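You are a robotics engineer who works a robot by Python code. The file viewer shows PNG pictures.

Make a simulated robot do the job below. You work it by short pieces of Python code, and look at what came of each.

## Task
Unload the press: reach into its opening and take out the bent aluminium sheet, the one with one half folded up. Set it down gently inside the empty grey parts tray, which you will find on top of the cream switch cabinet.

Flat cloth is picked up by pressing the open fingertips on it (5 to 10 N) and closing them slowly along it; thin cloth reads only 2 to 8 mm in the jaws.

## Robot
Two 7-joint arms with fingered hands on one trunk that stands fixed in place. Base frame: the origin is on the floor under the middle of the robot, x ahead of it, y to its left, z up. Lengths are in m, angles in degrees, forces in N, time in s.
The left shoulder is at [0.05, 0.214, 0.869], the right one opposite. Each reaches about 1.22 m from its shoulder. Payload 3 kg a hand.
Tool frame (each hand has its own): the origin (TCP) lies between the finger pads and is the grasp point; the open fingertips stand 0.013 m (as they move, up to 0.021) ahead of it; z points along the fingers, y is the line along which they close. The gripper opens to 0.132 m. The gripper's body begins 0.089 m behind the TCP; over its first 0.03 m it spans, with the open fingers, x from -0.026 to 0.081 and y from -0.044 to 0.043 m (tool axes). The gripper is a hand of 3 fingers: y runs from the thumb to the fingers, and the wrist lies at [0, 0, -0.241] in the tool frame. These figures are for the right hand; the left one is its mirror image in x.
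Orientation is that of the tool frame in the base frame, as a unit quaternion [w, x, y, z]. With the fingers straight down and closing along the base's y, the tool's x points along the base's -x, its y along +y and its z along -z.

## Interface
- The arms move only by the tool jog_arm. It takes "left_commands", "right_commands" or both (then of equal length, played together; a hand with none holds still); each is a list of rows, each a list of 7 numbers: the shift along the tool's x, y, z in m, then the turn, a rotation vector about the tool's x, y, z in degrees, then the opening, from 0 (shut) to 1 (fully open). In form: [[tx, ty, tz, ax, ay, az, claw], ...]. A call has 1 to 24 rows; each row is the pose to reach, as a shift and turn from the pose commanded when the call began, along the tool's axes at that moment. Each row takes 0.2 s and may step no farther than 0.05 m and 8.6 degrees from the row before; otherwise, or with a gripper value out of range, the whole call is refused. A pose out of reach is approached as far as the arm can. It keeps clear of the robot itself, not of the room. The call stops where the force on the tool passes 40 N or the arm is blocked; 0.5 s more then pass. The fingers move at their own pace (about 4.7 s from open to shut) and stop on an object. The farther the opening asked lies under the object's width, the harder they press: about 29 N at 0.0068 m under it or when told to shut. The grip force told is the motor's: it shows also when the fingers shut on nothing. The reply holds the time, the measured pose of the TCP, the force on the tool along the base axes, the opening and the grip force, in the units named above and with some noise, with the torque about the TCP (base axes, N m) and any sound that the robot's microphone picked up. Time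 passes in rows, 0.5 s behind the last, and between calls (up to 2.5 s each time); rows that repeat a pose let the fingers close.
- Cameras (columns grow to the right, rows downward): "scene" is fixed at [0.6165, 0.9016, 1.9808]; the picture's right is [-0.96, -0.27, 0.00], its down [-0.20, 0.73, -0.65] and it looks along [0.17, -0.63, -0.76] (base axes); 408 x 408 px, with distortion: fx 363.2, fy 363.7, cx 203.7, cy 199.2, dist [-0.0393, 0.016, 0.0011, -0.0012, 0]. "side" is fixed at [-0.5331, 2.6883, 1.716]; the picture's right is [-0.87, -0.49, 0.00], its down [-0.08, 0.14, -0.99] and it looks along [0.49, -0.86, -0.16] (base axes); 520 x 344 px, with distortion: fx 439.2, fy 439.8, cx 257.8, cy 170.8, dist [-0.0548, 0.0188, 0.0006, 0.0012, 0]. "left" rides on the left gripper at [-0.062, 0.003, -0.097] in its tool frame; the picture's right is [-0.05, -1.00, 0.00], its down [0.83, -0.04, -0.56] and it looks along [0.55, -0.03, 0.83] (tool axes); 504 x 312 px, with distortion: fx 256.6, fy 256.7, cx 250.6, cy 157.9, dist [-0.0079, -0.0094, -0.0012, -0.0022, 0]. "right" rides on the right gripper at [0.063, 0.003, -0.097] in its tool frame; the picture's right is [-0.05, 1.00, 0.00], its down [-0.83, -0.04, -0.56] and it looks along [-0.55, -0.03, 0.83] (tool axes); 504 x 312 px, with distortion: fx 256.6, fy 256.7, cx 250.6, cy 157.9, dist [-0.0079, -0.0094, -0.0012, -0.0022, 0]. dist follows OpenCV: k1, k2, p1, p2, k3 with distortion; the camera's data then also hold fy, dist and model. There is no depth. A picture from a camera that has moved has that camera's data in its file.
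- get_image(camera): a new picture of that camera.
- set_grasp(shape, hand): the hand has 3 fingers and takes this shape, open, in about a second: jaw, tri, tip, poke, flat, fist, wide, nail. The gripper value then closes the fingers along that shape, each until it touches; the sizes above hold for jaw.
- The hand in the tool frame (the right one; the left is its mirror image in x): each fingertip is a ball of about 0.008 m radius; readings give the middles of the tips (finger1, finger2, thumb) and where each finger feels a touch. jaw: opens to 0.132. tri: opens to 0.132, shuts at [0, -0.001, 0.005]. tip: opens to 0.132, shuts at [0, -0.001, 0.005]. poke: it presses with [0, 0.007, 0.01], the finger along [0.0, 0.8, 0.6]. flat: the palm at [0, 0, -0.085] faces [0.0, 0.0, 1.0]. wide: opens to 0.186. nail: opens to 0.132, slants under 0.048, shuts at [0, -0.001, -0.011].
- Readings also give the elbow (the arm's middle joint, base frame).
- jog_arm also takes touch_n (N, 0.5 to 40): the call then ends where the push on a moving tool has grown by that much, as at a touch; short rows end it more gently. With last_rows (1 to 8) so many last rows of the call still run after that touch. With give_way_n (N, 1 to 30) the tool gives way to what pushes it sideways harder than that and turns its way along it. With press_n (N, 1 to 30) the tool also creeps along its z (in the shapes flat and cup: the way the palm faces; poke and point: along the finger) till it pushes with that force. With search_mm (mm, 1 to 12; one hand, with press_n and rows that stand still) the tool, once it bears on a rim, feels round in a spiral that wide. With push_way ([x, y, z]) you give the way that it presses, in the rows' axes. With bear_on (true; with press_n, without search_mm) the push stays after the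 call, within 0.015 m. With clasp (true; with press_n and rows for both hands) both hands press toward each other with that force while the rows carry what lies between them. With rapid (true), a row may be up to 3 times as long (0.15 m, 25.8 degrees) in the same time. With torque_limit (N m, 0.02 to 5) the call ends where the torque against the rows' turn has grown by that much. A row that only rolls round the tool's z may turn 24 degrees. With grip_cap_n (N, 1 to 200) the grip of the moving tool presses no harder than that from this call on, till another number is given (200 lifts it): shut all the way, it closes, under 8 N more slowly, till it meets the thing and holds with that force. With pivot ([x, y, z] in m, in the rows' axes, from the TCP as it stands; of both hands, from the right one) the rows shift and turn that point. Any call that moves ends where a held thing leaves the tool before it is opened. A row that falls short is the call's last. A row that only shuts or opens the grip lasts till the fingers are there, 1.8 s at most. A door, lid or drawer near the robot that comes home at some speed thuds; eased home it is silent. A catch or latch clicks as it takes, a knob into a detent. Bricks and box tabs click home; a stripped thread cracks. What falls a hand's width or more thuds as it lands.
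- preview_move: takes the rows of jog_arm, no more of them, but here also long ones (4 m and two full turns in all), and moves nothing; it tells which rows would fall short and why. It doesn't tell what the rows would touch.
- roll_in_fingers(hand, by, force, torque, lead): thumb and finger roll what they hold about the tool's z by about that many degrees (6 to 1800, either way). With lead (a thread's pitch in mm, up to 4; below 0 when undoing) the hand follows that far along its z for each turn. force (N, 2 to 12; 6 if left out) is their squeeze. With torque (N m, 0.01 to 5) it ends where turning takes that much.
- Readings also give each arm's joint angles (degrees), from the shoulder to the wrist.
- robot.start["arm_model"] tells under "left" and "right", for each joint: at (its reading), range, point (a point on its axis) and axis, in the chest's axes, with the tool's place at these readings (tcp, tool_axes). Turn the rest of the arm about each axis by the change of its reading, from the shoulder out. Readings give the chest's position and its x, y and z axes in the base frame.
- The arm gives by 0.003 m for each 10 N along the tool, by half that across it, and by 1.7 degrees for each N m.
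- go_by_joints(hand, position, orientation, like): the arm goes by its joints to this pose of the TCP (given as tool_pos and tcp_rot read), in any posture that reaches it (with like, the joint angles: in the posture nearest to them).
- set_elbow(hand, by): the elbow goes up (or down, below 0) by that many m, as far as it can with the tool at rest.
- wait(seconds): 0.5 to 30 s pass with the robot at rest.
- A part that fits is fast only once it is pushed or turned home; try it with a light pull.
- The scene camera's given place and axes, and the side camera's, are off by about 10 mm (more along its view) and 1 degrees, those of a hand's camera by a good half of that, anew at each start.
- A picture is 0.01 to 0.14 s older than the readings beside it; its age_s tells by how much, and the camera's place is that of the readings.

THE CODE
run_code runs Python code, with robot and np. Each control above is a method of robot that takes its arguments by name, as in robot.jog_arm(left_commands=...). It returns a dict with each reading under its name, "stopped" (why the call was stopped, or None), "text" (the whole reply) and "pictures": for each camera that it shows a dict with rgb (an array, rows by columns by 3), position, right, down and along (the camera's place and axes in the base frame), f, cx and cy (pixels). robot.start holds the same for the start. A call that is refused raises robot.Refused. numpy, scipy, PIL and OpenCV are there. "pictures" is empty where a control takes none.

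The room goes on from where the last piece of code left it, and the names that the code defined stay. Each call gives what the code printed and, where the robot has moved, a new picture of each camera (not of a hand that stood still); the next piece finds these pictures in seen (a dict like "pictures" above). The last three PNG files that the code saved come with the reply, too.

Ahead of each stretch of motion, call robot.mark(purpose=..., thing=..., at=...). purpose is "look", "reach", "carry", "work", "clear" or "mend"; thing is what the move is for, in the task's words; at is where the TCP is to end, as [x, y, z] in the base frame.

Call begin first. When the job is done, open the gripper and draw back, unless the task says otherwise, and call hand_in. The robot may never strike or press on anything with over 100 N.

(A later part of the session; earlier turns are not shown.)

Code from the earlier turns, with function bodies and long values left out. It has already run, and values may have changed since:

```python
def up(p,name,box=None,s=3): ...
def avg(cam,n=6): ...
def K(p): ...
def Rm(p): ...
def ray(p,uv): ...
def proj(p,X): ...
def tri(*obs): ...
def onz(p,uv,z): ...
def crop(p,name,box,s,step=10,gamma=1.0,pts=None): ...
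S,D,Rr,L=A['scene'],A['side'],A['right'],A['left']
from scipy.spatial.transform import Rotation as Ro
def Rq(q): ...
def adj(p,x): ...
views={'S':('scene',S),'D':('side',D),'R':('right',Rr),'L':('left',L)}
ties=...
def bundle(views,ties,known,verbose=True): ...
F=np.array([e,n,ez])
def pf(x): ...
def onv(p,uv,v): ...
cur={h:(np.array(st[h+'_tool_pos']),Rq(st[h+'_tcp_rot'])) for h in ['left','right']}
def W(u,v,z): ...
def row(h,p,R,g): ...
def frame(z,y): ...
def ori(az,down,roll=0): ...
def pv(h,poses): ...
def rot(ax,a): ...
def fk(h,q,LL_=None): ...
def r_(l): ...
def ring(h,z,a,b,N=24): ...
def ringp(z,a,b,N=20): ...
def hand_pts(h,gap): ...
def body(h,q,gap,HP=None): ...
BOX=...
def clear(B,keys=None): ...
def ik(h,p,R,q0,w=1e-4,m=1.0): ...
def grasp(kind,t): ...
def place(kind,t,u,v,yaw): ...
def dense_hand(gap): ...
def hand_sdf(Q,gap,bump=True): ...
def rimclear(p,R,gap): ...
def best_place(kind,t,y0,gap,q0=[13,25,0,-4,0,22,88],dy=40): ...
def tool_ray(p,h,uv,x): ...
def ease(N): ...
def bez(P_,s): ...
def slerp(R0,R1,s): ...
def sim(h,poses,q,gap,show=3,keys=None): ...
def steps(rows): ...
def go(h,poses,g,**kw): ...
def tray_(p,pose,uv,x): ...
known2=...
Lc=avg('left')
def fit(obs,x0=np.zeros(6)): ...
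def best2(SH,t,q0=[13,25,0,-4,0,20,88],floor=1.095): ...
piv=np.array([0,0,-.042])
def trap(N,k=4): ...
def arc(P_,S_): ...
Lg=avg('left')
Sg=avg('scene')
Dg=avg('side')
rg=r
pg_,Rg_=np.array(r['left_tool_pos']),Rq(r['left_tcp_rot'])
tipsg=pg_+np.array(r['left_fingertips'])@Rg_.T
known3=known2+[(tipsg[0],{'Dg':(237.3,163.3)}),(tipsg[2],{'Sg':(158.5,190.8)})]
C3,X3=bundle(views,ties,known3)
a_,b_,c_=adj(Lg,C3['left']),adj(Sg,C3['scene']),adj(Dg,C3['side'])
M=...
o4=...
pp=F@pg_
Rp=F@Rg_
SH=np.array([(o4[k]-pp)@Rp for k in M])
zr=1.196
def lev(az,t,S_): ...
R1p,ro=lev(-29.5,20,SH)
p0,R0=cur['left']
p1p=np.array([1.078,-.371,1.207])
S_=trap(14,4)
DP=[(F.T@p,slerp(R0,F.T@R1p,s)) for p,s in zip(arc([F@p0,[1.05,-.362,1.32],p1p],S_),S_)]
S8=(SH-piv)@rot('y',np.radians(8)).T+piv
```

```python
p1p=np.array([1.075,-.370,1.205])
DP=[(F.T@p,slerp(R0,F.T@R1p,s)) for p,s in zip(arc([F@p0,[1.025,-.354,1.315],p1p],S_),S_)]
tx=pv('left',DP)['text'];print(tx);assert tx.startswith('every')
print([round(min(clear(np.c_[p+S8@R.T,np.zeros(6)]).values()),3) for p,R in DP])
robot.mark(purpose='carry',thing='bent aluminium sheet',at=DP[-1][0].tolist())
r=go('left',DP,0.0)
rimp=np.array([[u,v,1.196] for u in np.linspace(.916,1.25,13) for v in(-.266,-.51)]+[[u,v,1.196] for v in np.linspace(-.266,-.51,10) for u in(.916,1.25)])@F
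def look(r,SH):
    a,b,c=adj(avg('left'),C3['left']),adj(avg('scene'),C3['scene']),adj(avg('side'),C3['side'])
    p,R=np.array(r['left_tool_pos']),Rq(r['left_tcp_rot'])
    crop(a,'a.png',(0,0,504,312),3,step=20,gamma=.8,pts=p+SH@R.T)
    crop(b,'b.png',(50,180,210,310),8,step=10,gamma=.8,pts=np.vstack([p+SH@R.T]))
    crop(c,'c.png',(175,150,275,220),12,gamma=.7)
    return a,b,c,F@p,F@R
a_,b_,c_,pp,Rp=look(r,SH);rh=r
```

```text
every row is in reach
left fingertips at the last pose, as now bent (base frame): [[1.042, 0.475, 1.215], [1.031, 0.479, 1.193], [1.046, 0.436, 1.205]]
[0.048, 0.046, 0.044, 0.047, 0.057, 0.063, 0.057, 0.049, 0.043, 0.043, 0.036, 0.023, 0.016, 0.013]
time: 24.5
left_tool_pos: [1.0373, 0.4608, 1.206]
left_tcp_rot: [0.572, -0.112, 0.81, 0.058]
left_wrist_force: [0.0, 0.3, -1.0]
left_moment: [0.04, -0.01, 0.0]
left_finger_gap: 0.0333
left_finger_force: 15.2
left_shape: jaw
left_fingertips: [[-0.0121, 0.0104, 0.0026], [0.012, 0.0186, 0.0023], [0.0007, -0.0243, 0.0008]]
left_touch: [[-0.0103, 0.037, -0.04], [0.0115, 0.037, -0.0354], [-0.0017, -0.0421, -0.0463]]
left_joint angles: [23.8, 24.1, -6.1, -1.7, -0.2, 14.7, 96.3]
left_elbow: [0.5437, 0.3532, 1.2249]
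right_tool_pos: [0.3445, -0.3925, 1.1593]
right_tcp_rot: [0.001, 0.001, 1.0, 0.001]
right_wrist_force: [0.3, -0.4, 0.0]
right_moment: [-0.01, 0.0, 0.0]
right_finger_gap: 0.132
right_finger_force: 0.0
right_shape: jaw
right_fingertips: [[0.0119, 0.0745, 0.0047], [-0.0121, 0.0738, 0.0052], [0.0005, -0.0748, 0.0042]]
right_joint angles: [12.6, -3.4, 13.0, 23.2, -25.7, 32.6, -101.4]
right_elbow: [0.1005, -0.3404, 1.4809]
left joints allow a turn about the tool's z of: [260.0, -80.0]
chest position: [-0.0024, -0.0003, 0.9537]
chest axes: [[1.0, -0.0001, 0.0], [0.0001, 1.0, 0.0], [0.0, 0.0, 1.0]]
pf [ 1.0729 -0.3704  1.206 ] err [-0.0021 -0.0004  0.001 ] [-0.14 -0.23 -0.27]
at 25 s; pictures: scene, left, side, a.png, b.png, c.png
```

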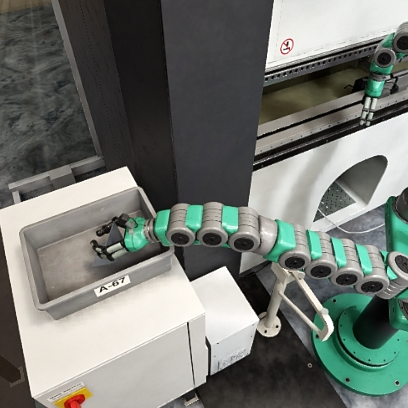

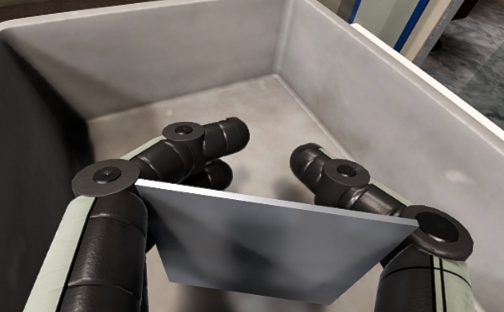

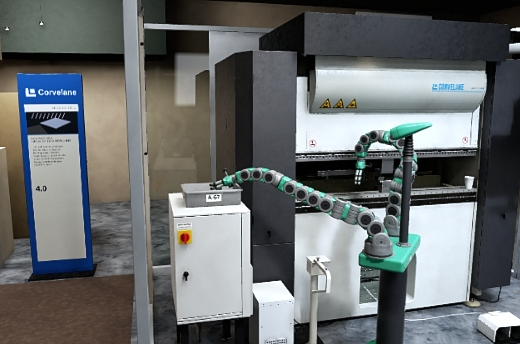

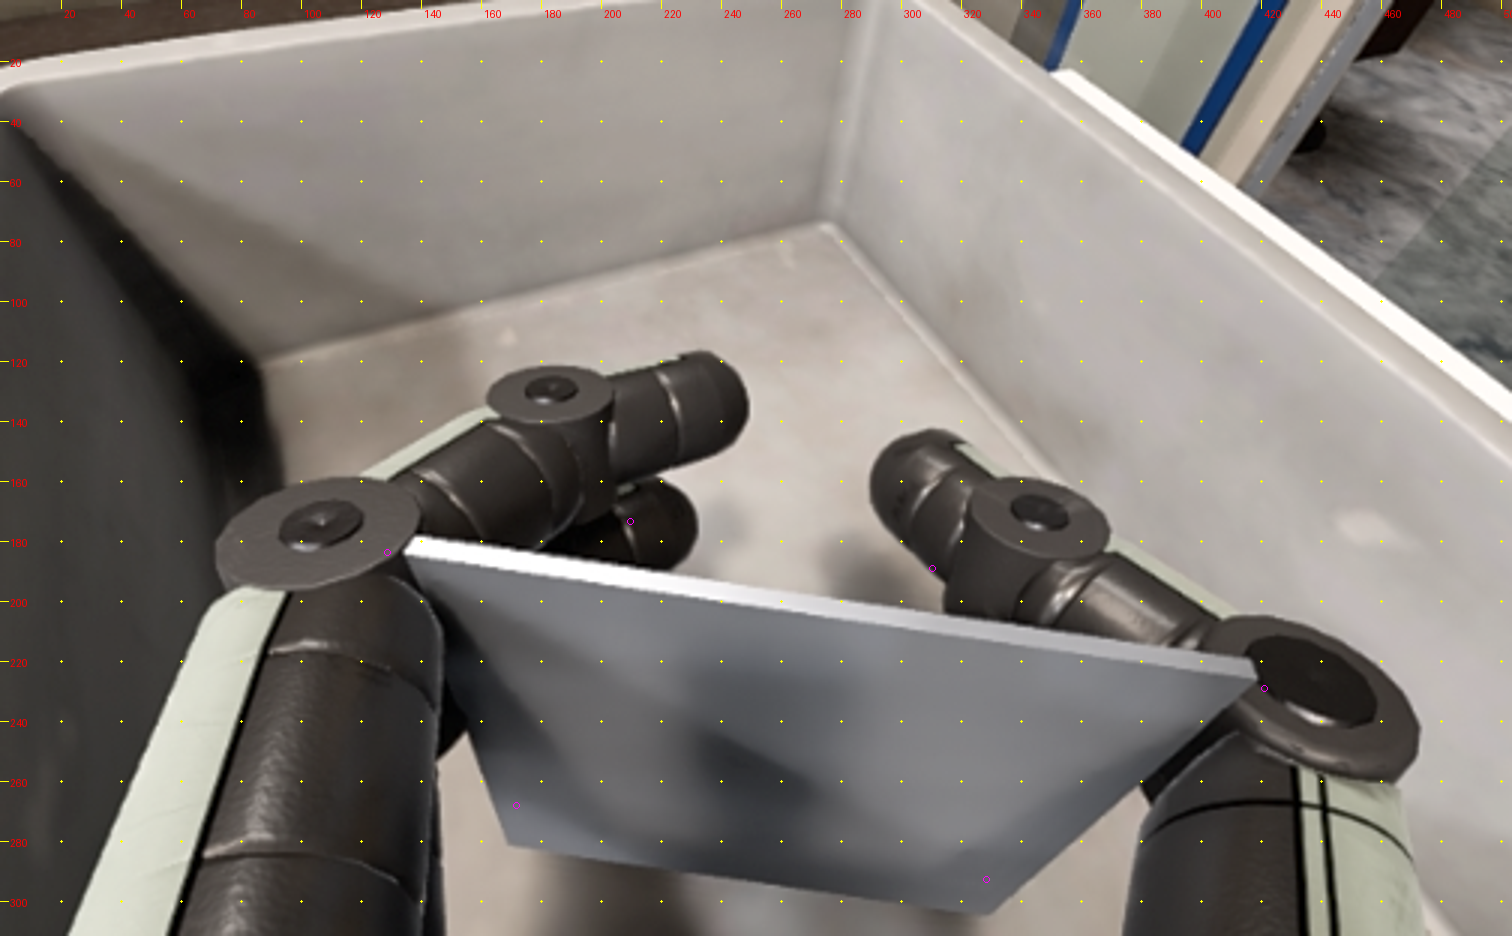

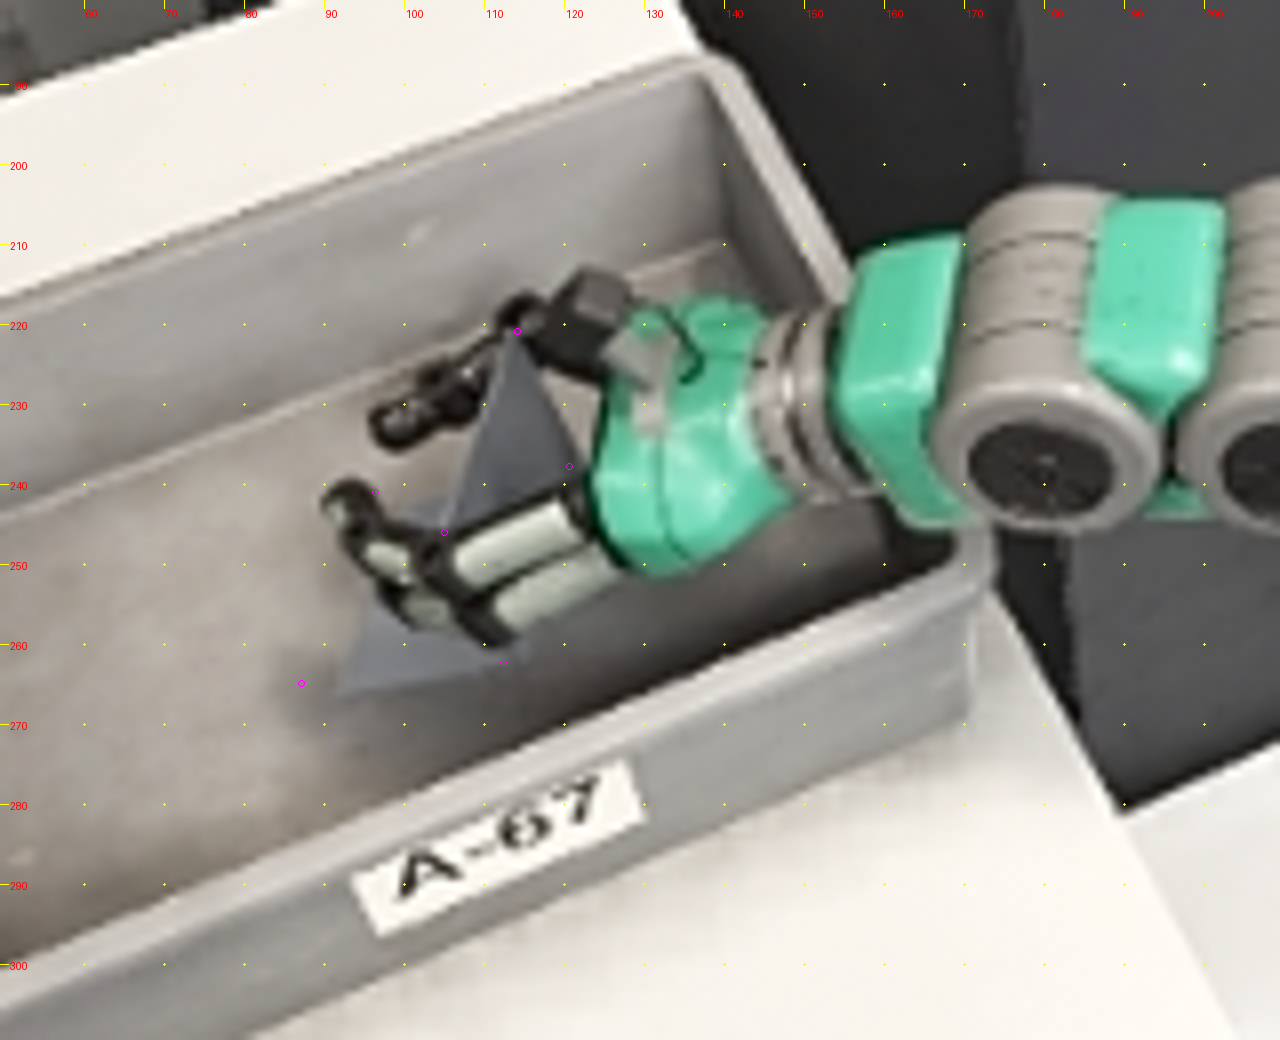

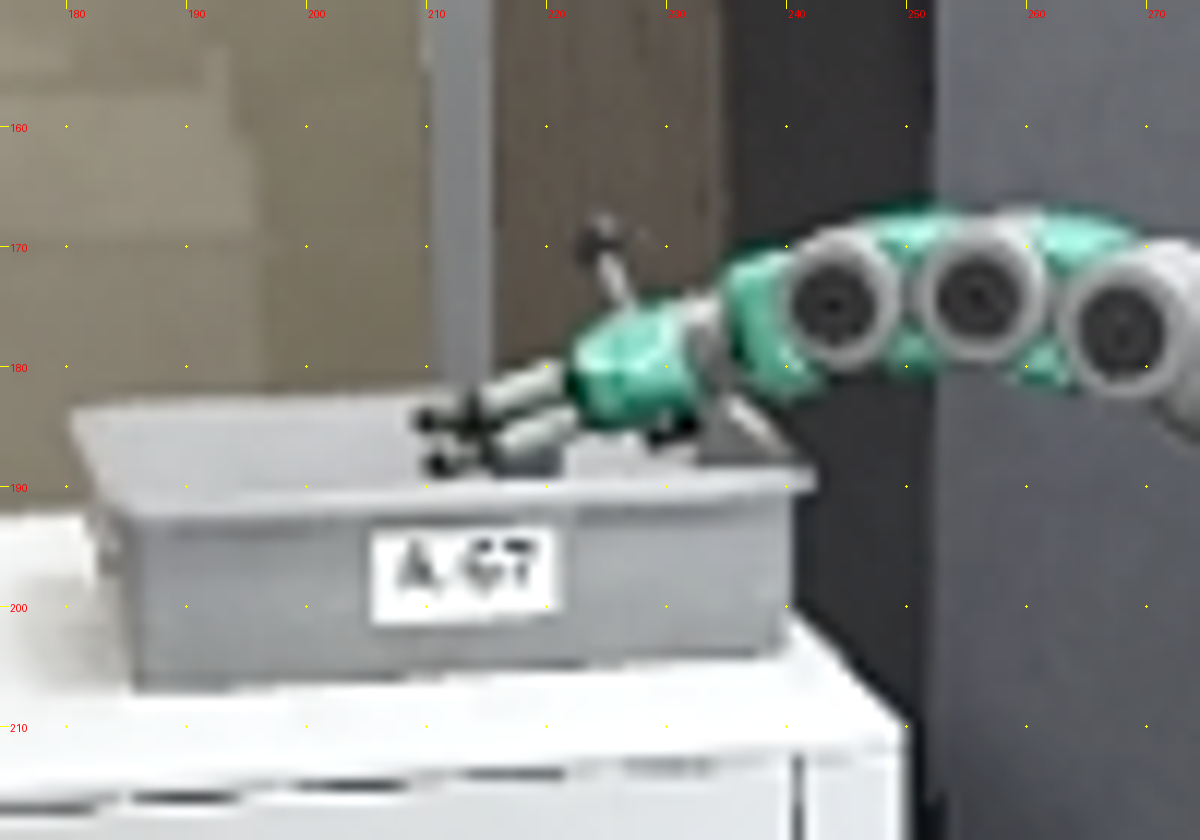

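```python
o5=fit([(a_,'tL',(134,183.5)),(a_,'tR',(419,225)),(a_,'fL',(169,280.7)),(a_,'fR',(329.3,304.3)),(b_,'bL',(91.5,266.3)),(b_,'tR',(113.5,220.5))],np.array([.8,.33,.15,.5,0,1.0]))
SH=np.array([(o5[k]-pp)@Rp for k in M]);print(SH.round(4))
Lg3=adj(Lg,C3['left']);S3=adj(S,C3['scene'])
for nm,u1,u2,u3 in[('spot2',(168.5,112),(177.7,94.5),(52.3,286.5)),('corner',(275,74),(241,67.5),(37,249)),('spot',(454,175),(315.7,113),(102.3,208.3))]:
    print(nm,pf(tri((a_,u1),(Lg3,u2))[0]),pf(tri((a_,u1),(Lg3,u2),(S3,u3))[0]),tri((a_,u1),(Lg3,u2),(S3,u3))[1])
for ex,t in [(0,20),(-15,23),(-30,28),(-40,32),(-46,34),(-48,36)]:
    S_=(SH-piv)@rot('y',np.radians(ex)).T+piv
    E=best2(S_,t,floor=1.102);print('      far edge',E[2][4:].mean(0).round(3),'pivot',(E[3]+E[4]@piv).round(3))
```

```text
[0.8129 0.3434 0.1309] [27.2 -0.1 56.2] rms 0.31
{'tL': [1.0643, -0.3239, 1.2345], 'tR': [1.0197, -0.3904, 1.2344], 'fL': [1.056, -0.3183, 1.1577], 'fR': [1.0114, -0.3847, 1.1576], 'bL': [1.1189, -0.3604, 1.1199], 'bR': [1.0743, -0.4269, 1.1198]}
[[-0.0179  0.0357 -0.0382]
 [-0.0128 -0.0439 -0.044 ]
 [ 0.0577  0.0393 -0.0216]
 [ 0.0628 -0.0403 -0.0274]
 [ 0.0679  0.0338  0.0622]
 [ 0.073  -0.0459  0.0564]]
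spot2 [ 1.2266 -0.3597  1.1062] [ 1.2312 -0.3605  1.1023] [0.0003, 0.0002, 0.0003]
corner [ 1.2465 -0.5007  1.1049] [ 1.2453 -0.5003  1.1062] [0.0007, 0.0003, 0.001]
spot [ 1.0342 -0.5069  1.1662] [ 1.0327 -0.5051  1.1687] [0.0017, 0.0001, 0.0018]
20 [14. 26. -0. -4. -1. 16. 93.] az -28.0 clear [23. 23. 36. 77. 24. 23. 24. 24.] [ 1.087 -0.368  1.191] fold up 0.041 0.0
      far edge [ 1.111 -0.39   1.104] pivot [ 1.052 -0.349  1.205]
23 [14. 26. -0. -4. -0. 17. 93.] az -28.4 clear [14. 14. 33. 72. 15. 14. 24. 23.] [ 1.083 -0.367  1.172] fold up 0.024 0.0
      far edge [ 1.125 -0.399  1.105] pivot [ 1.049 -0.349  1.188]
28 [14. 26. -0. -4. -3. 19. 97.] az -26.0 clear [ 7.  7. 30. 69.  7.  7. 19. 16.] [ 1.078 -0.354  1.151] fold up 0.01 0.0
      far edge [ 1.135 -0.389  1.104] pivot [ 1.044 -0.337  1.171]
32 [15. 26.  0. -4.  3. 20. 92.] az -30.7 clear [ 8.  5. 24. 58.  5.  5. 14. 16.] [ 1.063 -0.356  1.139] fold up 0.002 0.0
      far edge [ 1.125 -0.398  1.106] pivot [ 1.033 -0.337  1.162]
34 [13. 25.  1. -4. -2. 21. 97.] az -27.2 clear [ 9.  9. 15. 52.  9.  9. 19. 18.] [ 1.056 -0.354  1.136] fold up 0.002 0.0
      far edge [ 1.125 -0.393  1.112] pivot [ 1.025 -0.338  1.16 ]
36 [15. 25.  0. -4.  5. 22. 90.] az -33.4 clear [ 9. 12.  8. 41.  8. 14. 14. 20.] [ 1.042 -0.36   1.135] fold up 0.002 0.0
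      far edge [ 1.107 -0.406  1.112] pivot [ 1.014 -0.341  1.16 ]
at 25 s; pictures: none, as the robot has not moved
```

```python
p0,R0=cur['left'];p1=W(1.084,-.371,1.186)
TP=[(p0+(p1-p0)*s,R0) for s in np.linspace(0,1,8)[1:]]
tx=pv('left',TP)['text'];print(tx);assert tx.startswith('every')
robot.mark(purpose='carry',thing='bent aluminium sheet',at=p1.tolist())
r=go('left',TP,0.0,touch_n=2.0)
a_,b_,c_,pp,Rp=look(r,SH);ri=r
```

```text
every row is in reach
left fingertips at the last pose, as now bent (base frame): [[1.049, 0.479, 1.196], [1.04, 0.484, 1.173], [1.052, 0.442, 1.187]]
time: 26.7
left_tool_pos: [1.0453, 0.4666, 1.1884]
left_tcp_rot: [0.572, -0.112, 0.81, 0.058]
left_wrist_force: [-0.6, -0.3, 0.0]
left_moment: [0.0, -0.06, 0.01]
left_finger_gap: 0.0332
left_finger_force: 15.1
left_shape: jaw
left_fingertips: [[-0.0121, 0.0104, 0.0026], [0.0117, 0.0174, 0.0033], [0.0007, -0.0243, 0.0008]]
left_touch: [[-0.0116, 0.035, -0.0423], [0.012, 0.0374, -0.035], [-0.0016, -0.0431, -0.0458]]
left_joint angles: [20.5, 24.3, -3.8, -1.2, 0.5, 13.9, 94.0]
left_elbow: [0.5486, 0.3533, 1.214]
right_tool_pos: [0.3445, -0.3925, 1.1593]
right_tcp_rot: [0.001, 0.001, 1.0, 0.001]
right_wrist_force: [-0.3, -0.2, 0.5]
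right_moment: [-0.04, -0.03, 0.02]
right_finger_gap: 0.132
right_finger_force: 0.1
right_shape: jaw
right_fingertips: [[0.0119, 0.0745, 0.0047], [-0.0121, 0.0738, 0.0052], [0.0005, -0.0748, 0.0042]]
right_joint angles: [12.6, -3.4, 13.0, 23.2, -25.7, 32.6, -101.4]
right_elbow: [0.1005, -0.3404, 1.4809]
left joints allow a turn about the tool's z of: [260.0, -80.0]
chest position: [-0.0024, -0.0003, 0.9537]
chest axes: [[1.0, -0.0001, 0.0], [0.0001, 1.0, 0.0], [0.0, 0.0, 1.0]]
stopped in row 7 (left hand): the force on the tool changed by as much as was asked; the commanded pose now lies on the row's line, as far along as the tool got
pf [ 1.0827 -0.3716  1.1884] err [-0.0013 -0.0006  0.0024] [-0.14 -0.23 -0.27]
at 27 s; pictures: scene, left, side, a.png, b.png, c.png
```

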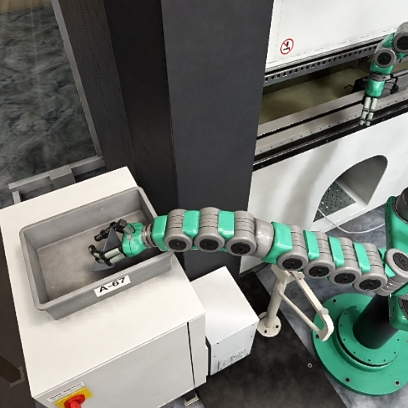

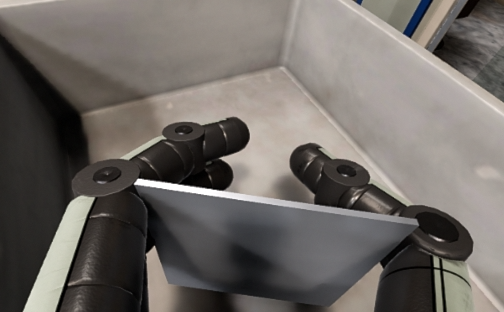

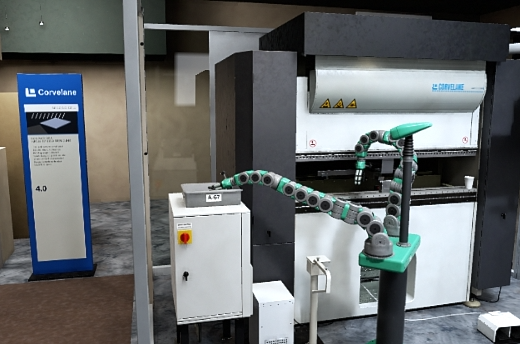

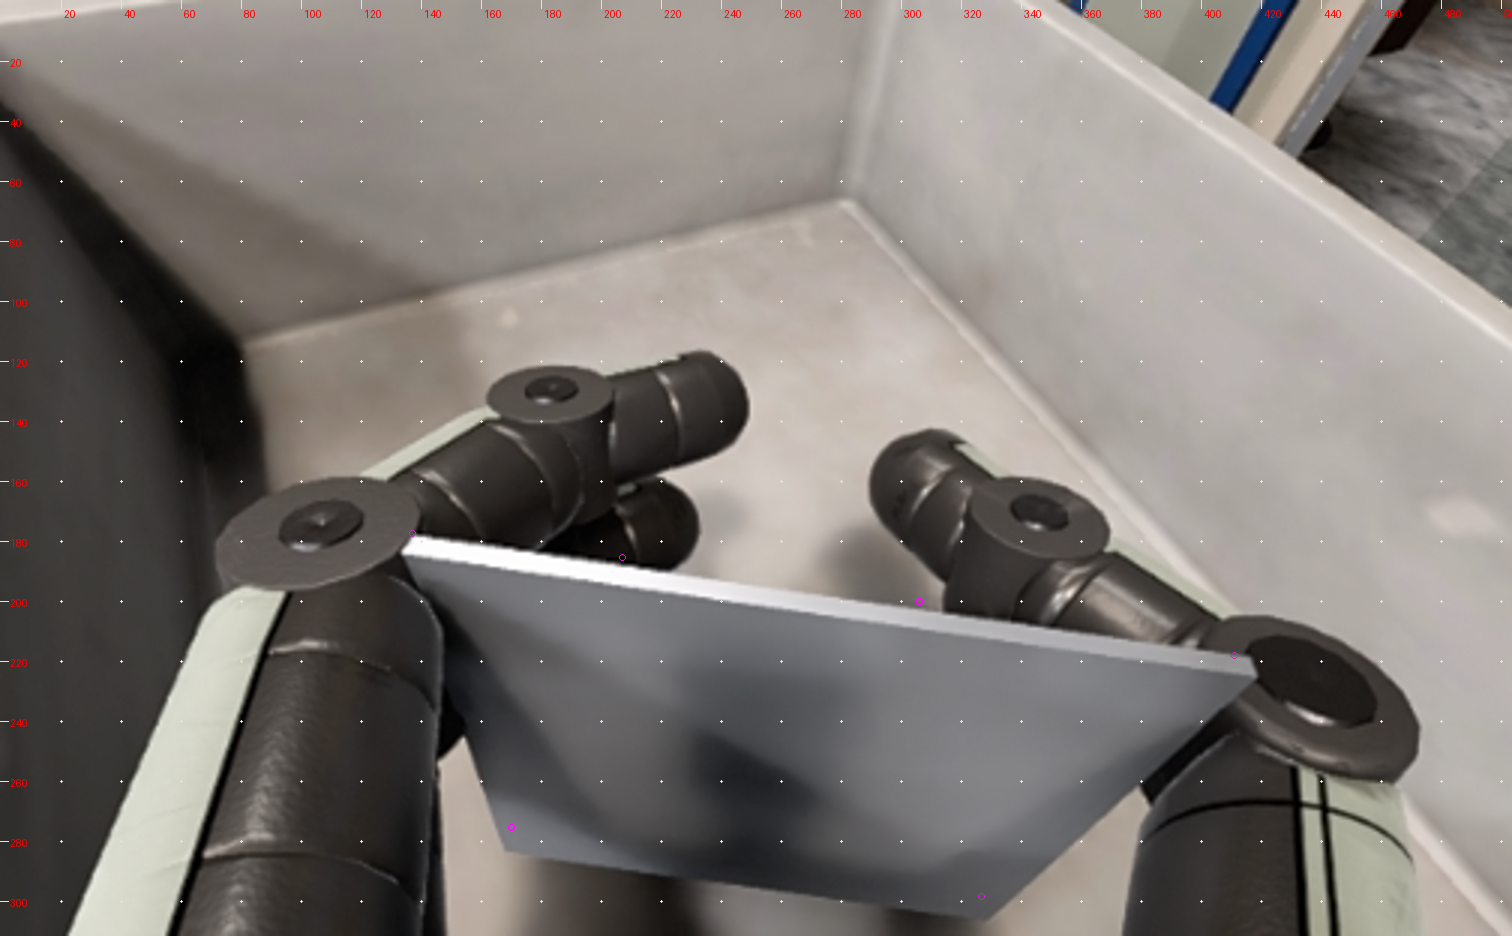

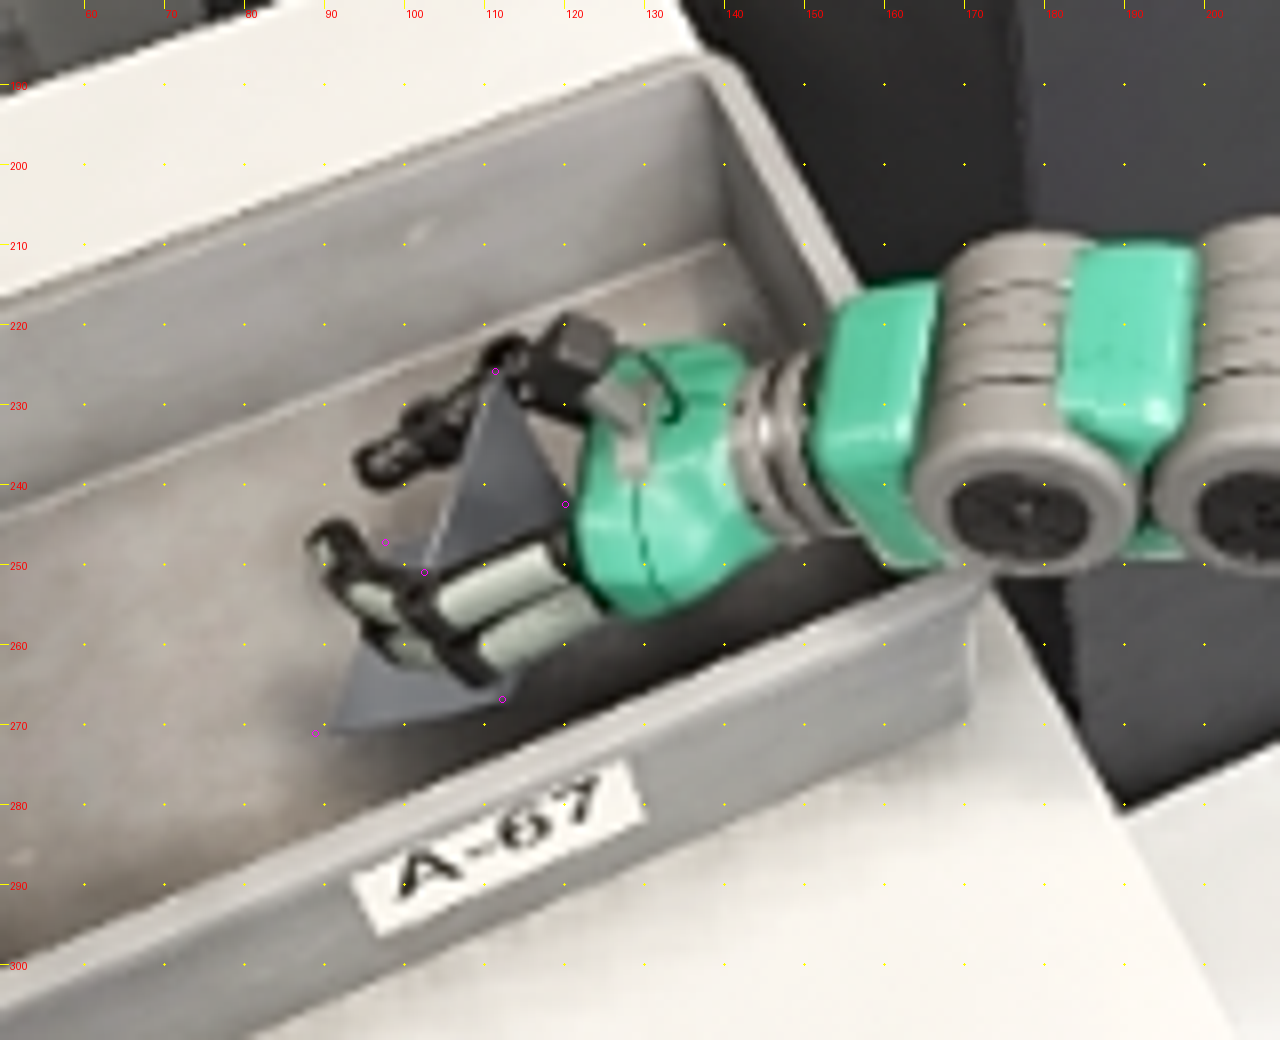

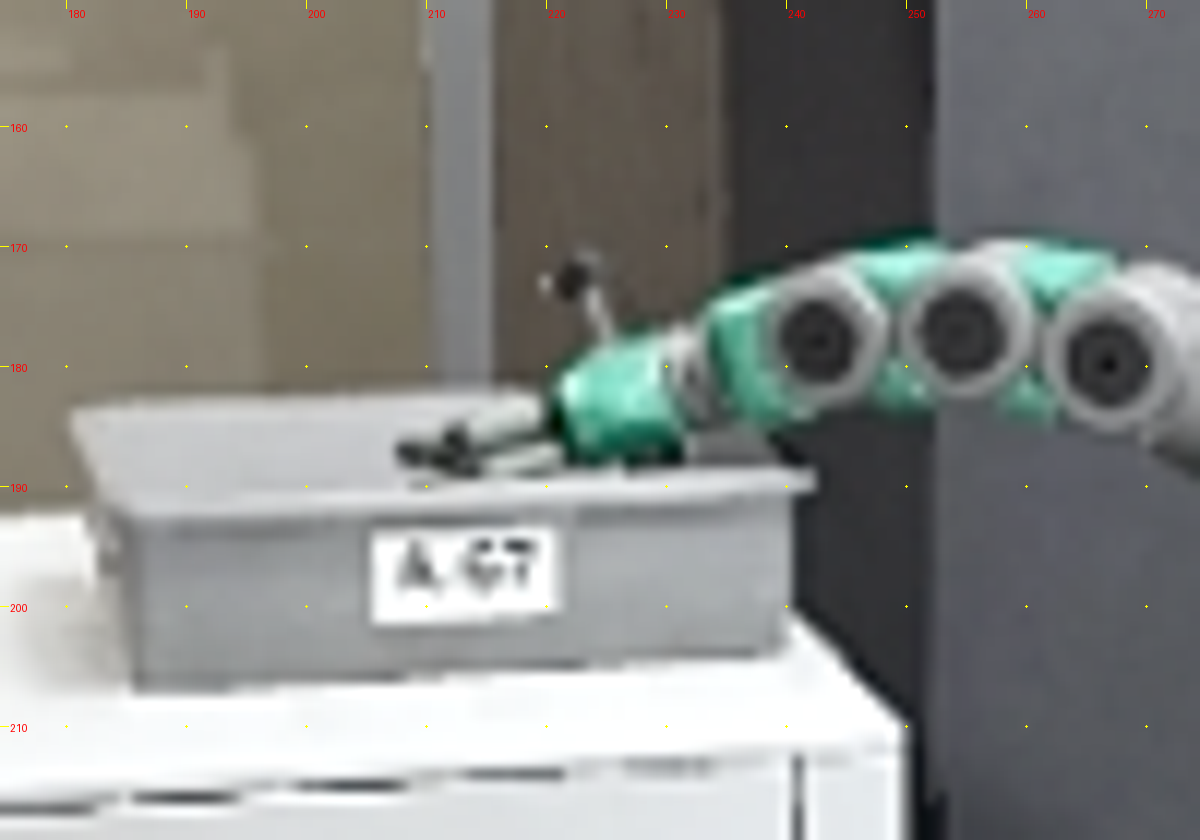

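```python
def swing(pp,Rp,SH,dsheet,dtool,N,slide=0.0):
    sh=pp+SH@Rp.T;E=sh[4:].mean(0);ax=sh[4]-sh[5];ax[2]=0;ax/=np.linalg.norm(ax);fw=np.cross(ax,[0,0,1])
    P0=pp+Rp@piv;out=[]
    for s in np.linspace(0,1,N+1)[1:]:
        P1=E+Ro.from_rotvec(-ax*np.radians(dsheet)*s).apply(P0-E)+fw*slide*s
        R=Ro.from_rotvec(ax*np.radians(dtool)*s).as_matrix()@Rp
        out.append((P1-R@piv,R))
    return out
SW=swing(pp,Rp,SH,27,14,18,.005)
q=np.array(ri['left_joint angles'])
for p,R in SW[1::2]:
    q,er=ik('left',F.T@p,F.T@R,q);print(p.round(3),(rimclear(p,R,.09)*1000).round(0),q.round(0),round(er,4))
SWb=[(F.T@p,F.T@R) for p,R in SW]
tx=pv('left',SWb)['text'];print(tx);assert tx.startswith('every')
robot.mark(purpose='carry',thing='bent aluminium sheet',at=SWb[8][0].tolist())
r=go('left',SWb[:9],0.0,touch_n=6.0,grip_cap_n=5)
a_,b_,c_,pp,Rp=look(r,SH);rj=r
```

```text
[ 1.079 -0.369  1.183] [19. 18. 29. 68. 20. 20. 22. 24.] [22. 24. -5. -1.  1. 14. 95.] 0.0
[ 1.075 -0.366  1.178] [19. 17. 25. 64. 19. 18. 20. 21.] [22. 23. -5. -0.  1. 14. 95.] 0.0
[ 1.071 -0.364  1.173] [20. 16. 22. 61. 16. 17. 18. 18.] [23. 23. -5.  0.  1. 15. 95.] 0.0
[ 1.067 -0.361  1.167] [18. 14. 19. 57. 13. 16. 16. 16.] [23. 23. -5.  0.  1. 15. 94.] 0.0
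[ 1.064 -0.359  1.161] [16. 13. 17. 54. 11. 14. 14. 15.] [23. 23. -5.  0.  1. 16. 94.] 0.0
[ 1.06  -0.357  1.155] [15. 12. 15. 52.  8. 13. 13. 14.] [22. 23. -5.  0.  1. 16. 94.] 0.0
[ 1.057 -0.355  1.149] [12. 11. 14. 50.  6. 11. 12. 15.] [22. 23. -5.  0.  1. 17. 94.] 0.0
[ 1.054 -0.353  1.142] [ 9.  9. 14. 48.  5. 10. 12. 16.] [22. 23. -4.  0.  1. 17. 93.] 0.0
[ 1.052 -0.351  1.136] [ 6.  7. 14. 47.  4.  9. 12. 15.] [21. 23. -4. -0.  1. 18. 93.] 0.0
every row is in reach
left fingertips at the last pose, as now bent (base frame): [[1.014, 0.473, 1.144], [0.999, 0.477, 1.124], [1.015, 0.436, 1.135]]
time: 28.9
left_tool_pos: [1.0234, 0.4618, 1.1635]
left_tcp_rot: [0.519, -0.113, 0.845, 0.056]
left_wrist_force: [-1.4, -0.6, 0.8]
left_moment: [0.01, -0.03, 0.01]
left_finger_gap: 0.0335
left_finger_force: 4.8
left_shape: jaw
left_fingertips: [[-0.012, 0.0153, 0.0051], [0.0115, 0.0232, 0.0037], [-0.0002, -0.0311, 0.0043]]
left_touch: [[-0.0126, 0.0359, -0.043], [0.0129, 0.0359, -0.0238], [-0.0023, -0.0442, -0.0483]]
left_joint angles: [20.7, 22.8, -3.9, 0.6, 1.3, 15.3, 93.2]
left_elbow: [0.5394, 0.3471, 1.2386]
right_tool_pos: [0.3445, -0.3924, 1.1593]
right_tcp_rot: [0.001, 0.001, 1.0, 0.001]
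right_wrist_force: [0.4, -0.1, 0.8]
right_moment: [0.01, 0.0, 0.02]
right_finger_gap: 0.132
right_finger_force: 0.0
right_shape: jaw
right_fingertips: [[0.0119, 0.0745, 0.0047], [-0.0121, 0.0738, 0.0052], [0.0005, -0.0748, 0.0042]]
right_joint angles: [12.6, -3.4, 13.0, 23.2, -25.7, 32.6, -101.4]
right_elbow: [0.1005, -0.3404, 1.4809]
left joints allow a turn about the tool's z of: [260.0, -80.0]
chest position: [-0.0024, -0.0003, 0.9537]
chest axes: [[1.0, 0.0, 0.0], [0.0, 1.0, 0.0], [0.0, 0.0, 1.0]]
pf [ 1.0634 -0.3602  1.1635] err [-0.0019 -0.0002 -0.0006] [0.11 0.29 0.07]
at 29 s; pictures: scene, left, side, a.png, b.png, c.png
```

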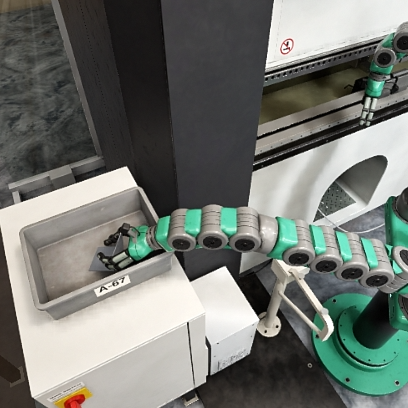

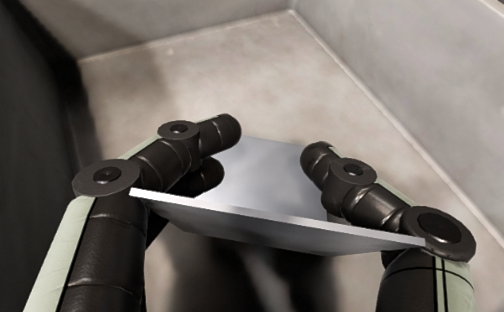

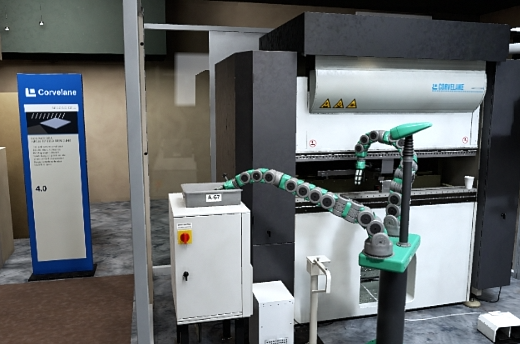

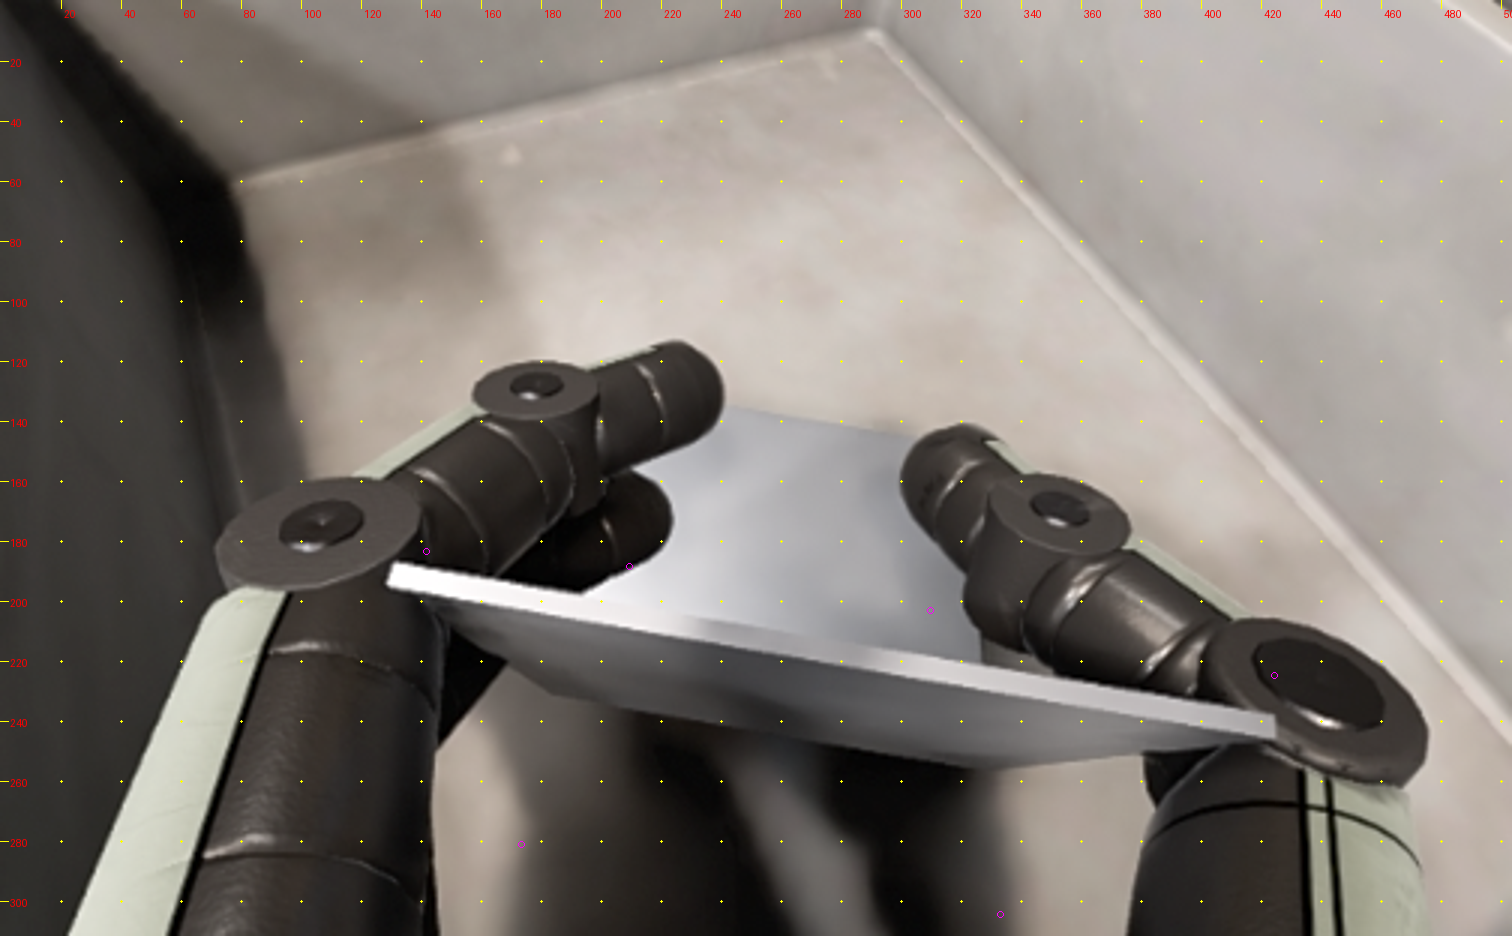

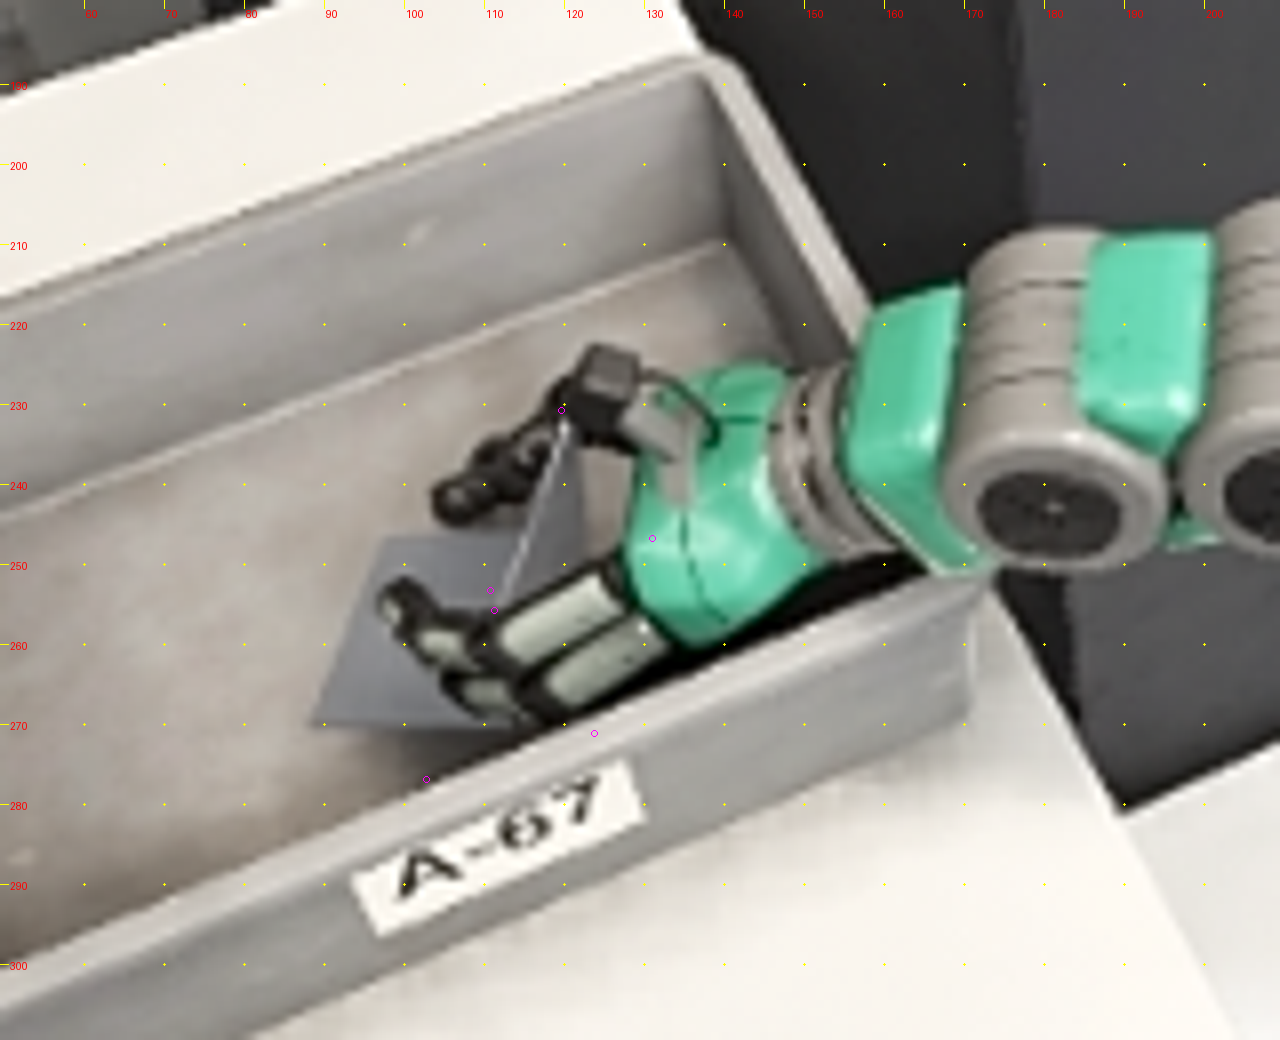

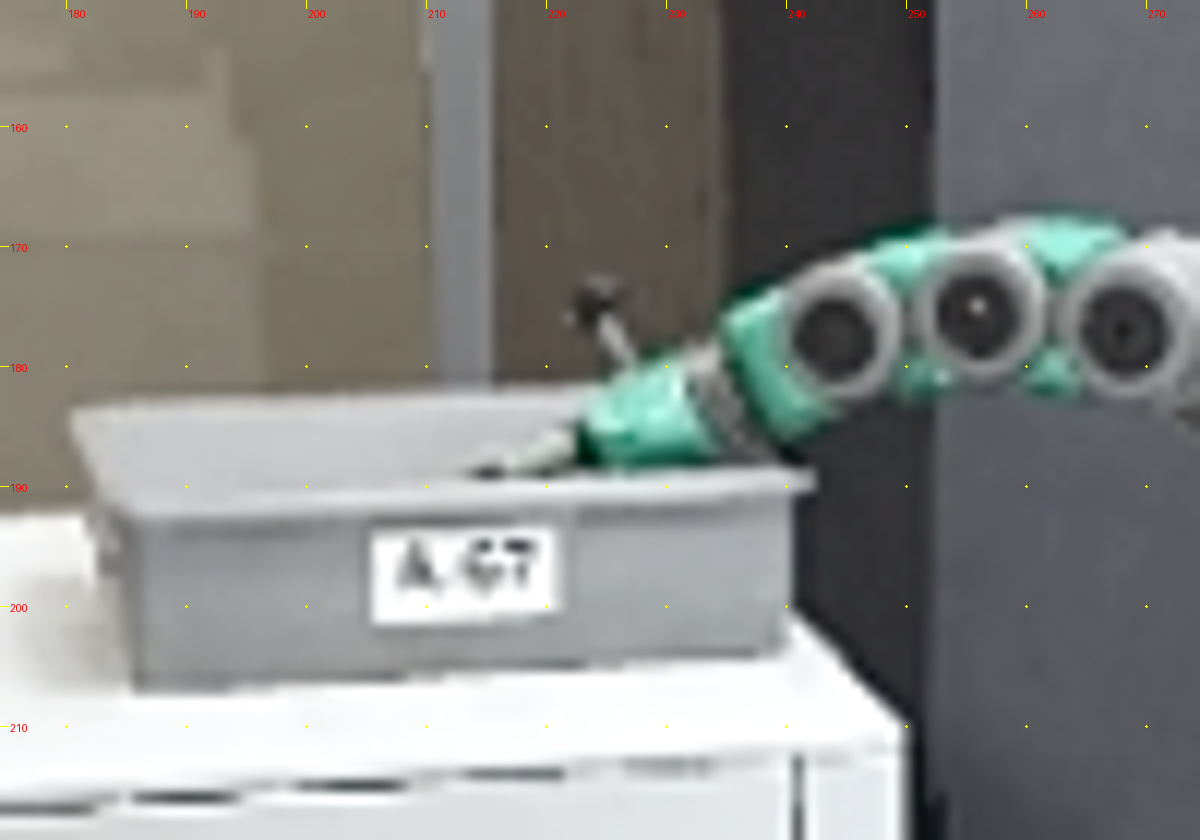

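```python
o6=fit([(a_,'tL',(128,194.5)),(a_,'tR',(425,246)),(a_,'fL',(184,230.5)),(a_,'fR',(329.5,256)),(b_,'bL',(88,270)),(b_,'bR',(97.3,246.5))],np.array([.8,.33,.1,.25,0,1.0]))
SH=np.array([(o6[k]-pp)@Rp for k in M])
SW2=[(p+W(.001,-.002,0)*(i+1)/9,R) for i,(p,R) in enumerate(SWb[9:])]
print((rimclear(F@SW2[-1][0],F@SW2[-1][1],.105)*1000).round(0))
tx=pv('left',SW2)['text'];print(tx);assert tx.startswith('every')
robot.mark(purpose='carry',thing='bent aluminium sheet',at=SW2[-1][0].tolist())
r=go('left',SW2,0.0,touch_n=4.0,grip_cap_n=3.5)
a_,b_,c_,pp,Rp=look(r,SH);rk=r
```

```text
[0.8196 0.3443 0.0936] [12.7  0.3 54.3] rms 0.12
{'tL': [1.0559, -0.3119, 1.1969], 'tR': [1.0093, -0.3769, 1.1973], 'fL': [1.0634, -0.3179, 1.12], 'fR': [1.0168, -0.3829, 1.1205], 'bL': [1.1306, -0.3662, 1.1024], 'bR': [1.084, -0.4312, 1.1029]}
[ 7.  7. 15. 48.  6.  8. 14. 17.]
every row is in reach
left fingertips at the last pose, as now bent (base frame): [[1.017, 0.477, 1.143], [1.001, 0.481, 1.123], [1.021, 0.431, 1.134]]
time: 31.3
left_tool_pos: [1.012, 0.4588, 1.1417]
left_tcp_rot: [0.475, -0.113, 0.871, 0.055]
left_wrist_force: [-1.0, 0.0, 3.0]
left_moment: [0.06, -0.23, 0.03]
left_finger_gap: 0.0384
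left_finger_force: 3.7
left_shape: jaw
left_fingertips: [[-0.0122, 0.0175, 0.0051], [0.0118, 0.0256, 0.0048], [-0.0001, -0.0347, 0.0042]]
left_touch: [[-0.0141, 0.0354, -0.0485], [0.0152, 0.0335, -0.0103], [-0.0041, -0.0441, -0.0523]]
left_joint angles: [20.1, 23.3, -3.6, -0.4, 0.9, 18.1, 92.6]
left_elbow: [0.5435, 0.3467, 1.2325]
right_tool_pos: [0.3445, -0.3924, 1.1594]
right_tcp_rot: [0.001, 0.001, 1.0, 0.001]
right_wrist_force: [-0.3, -0.2, -0.9]
right_moment: [0.01, -0.02, 0.02]
right_finger_gap: 0.132
right_finger_force: 0.2
right_shape: jaw
right_fingertips: [[0.0119, 0.0745, 0.0047], [-0.0121, 0.0738, 0.0052], [0.0005, -0.0748, 0.0042]]
right_joint angles: [12.6, -3.4, 13.0, 23.2, -25.7, 32.6, -101.4]
right_elbow: [0.1005, -0.3404, 1.4809]
left joints allow a turn about the tool's z of: [260.0, -80.0]
chest position: [-0.0025, -0.0003, 0.9537]
chest axes: [[1.0, 0.0, 0.0001], [0.0, 1.0, 0.0], [-0.0001, 0.0, 1.0]]
stopped in row 9 (left hand): the force on the tool changed by as much as was asked; the commanded pose now lies on the row's line, as far along as the tool got
pf [ 1.053  -0.3546  1.1417] err [ 0.0003 -0.0018  0.006 ] [ 0.23 -0.86  0.13]
at 31 s; pictures: scene, left, side, a.png, b.png, c.png
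```

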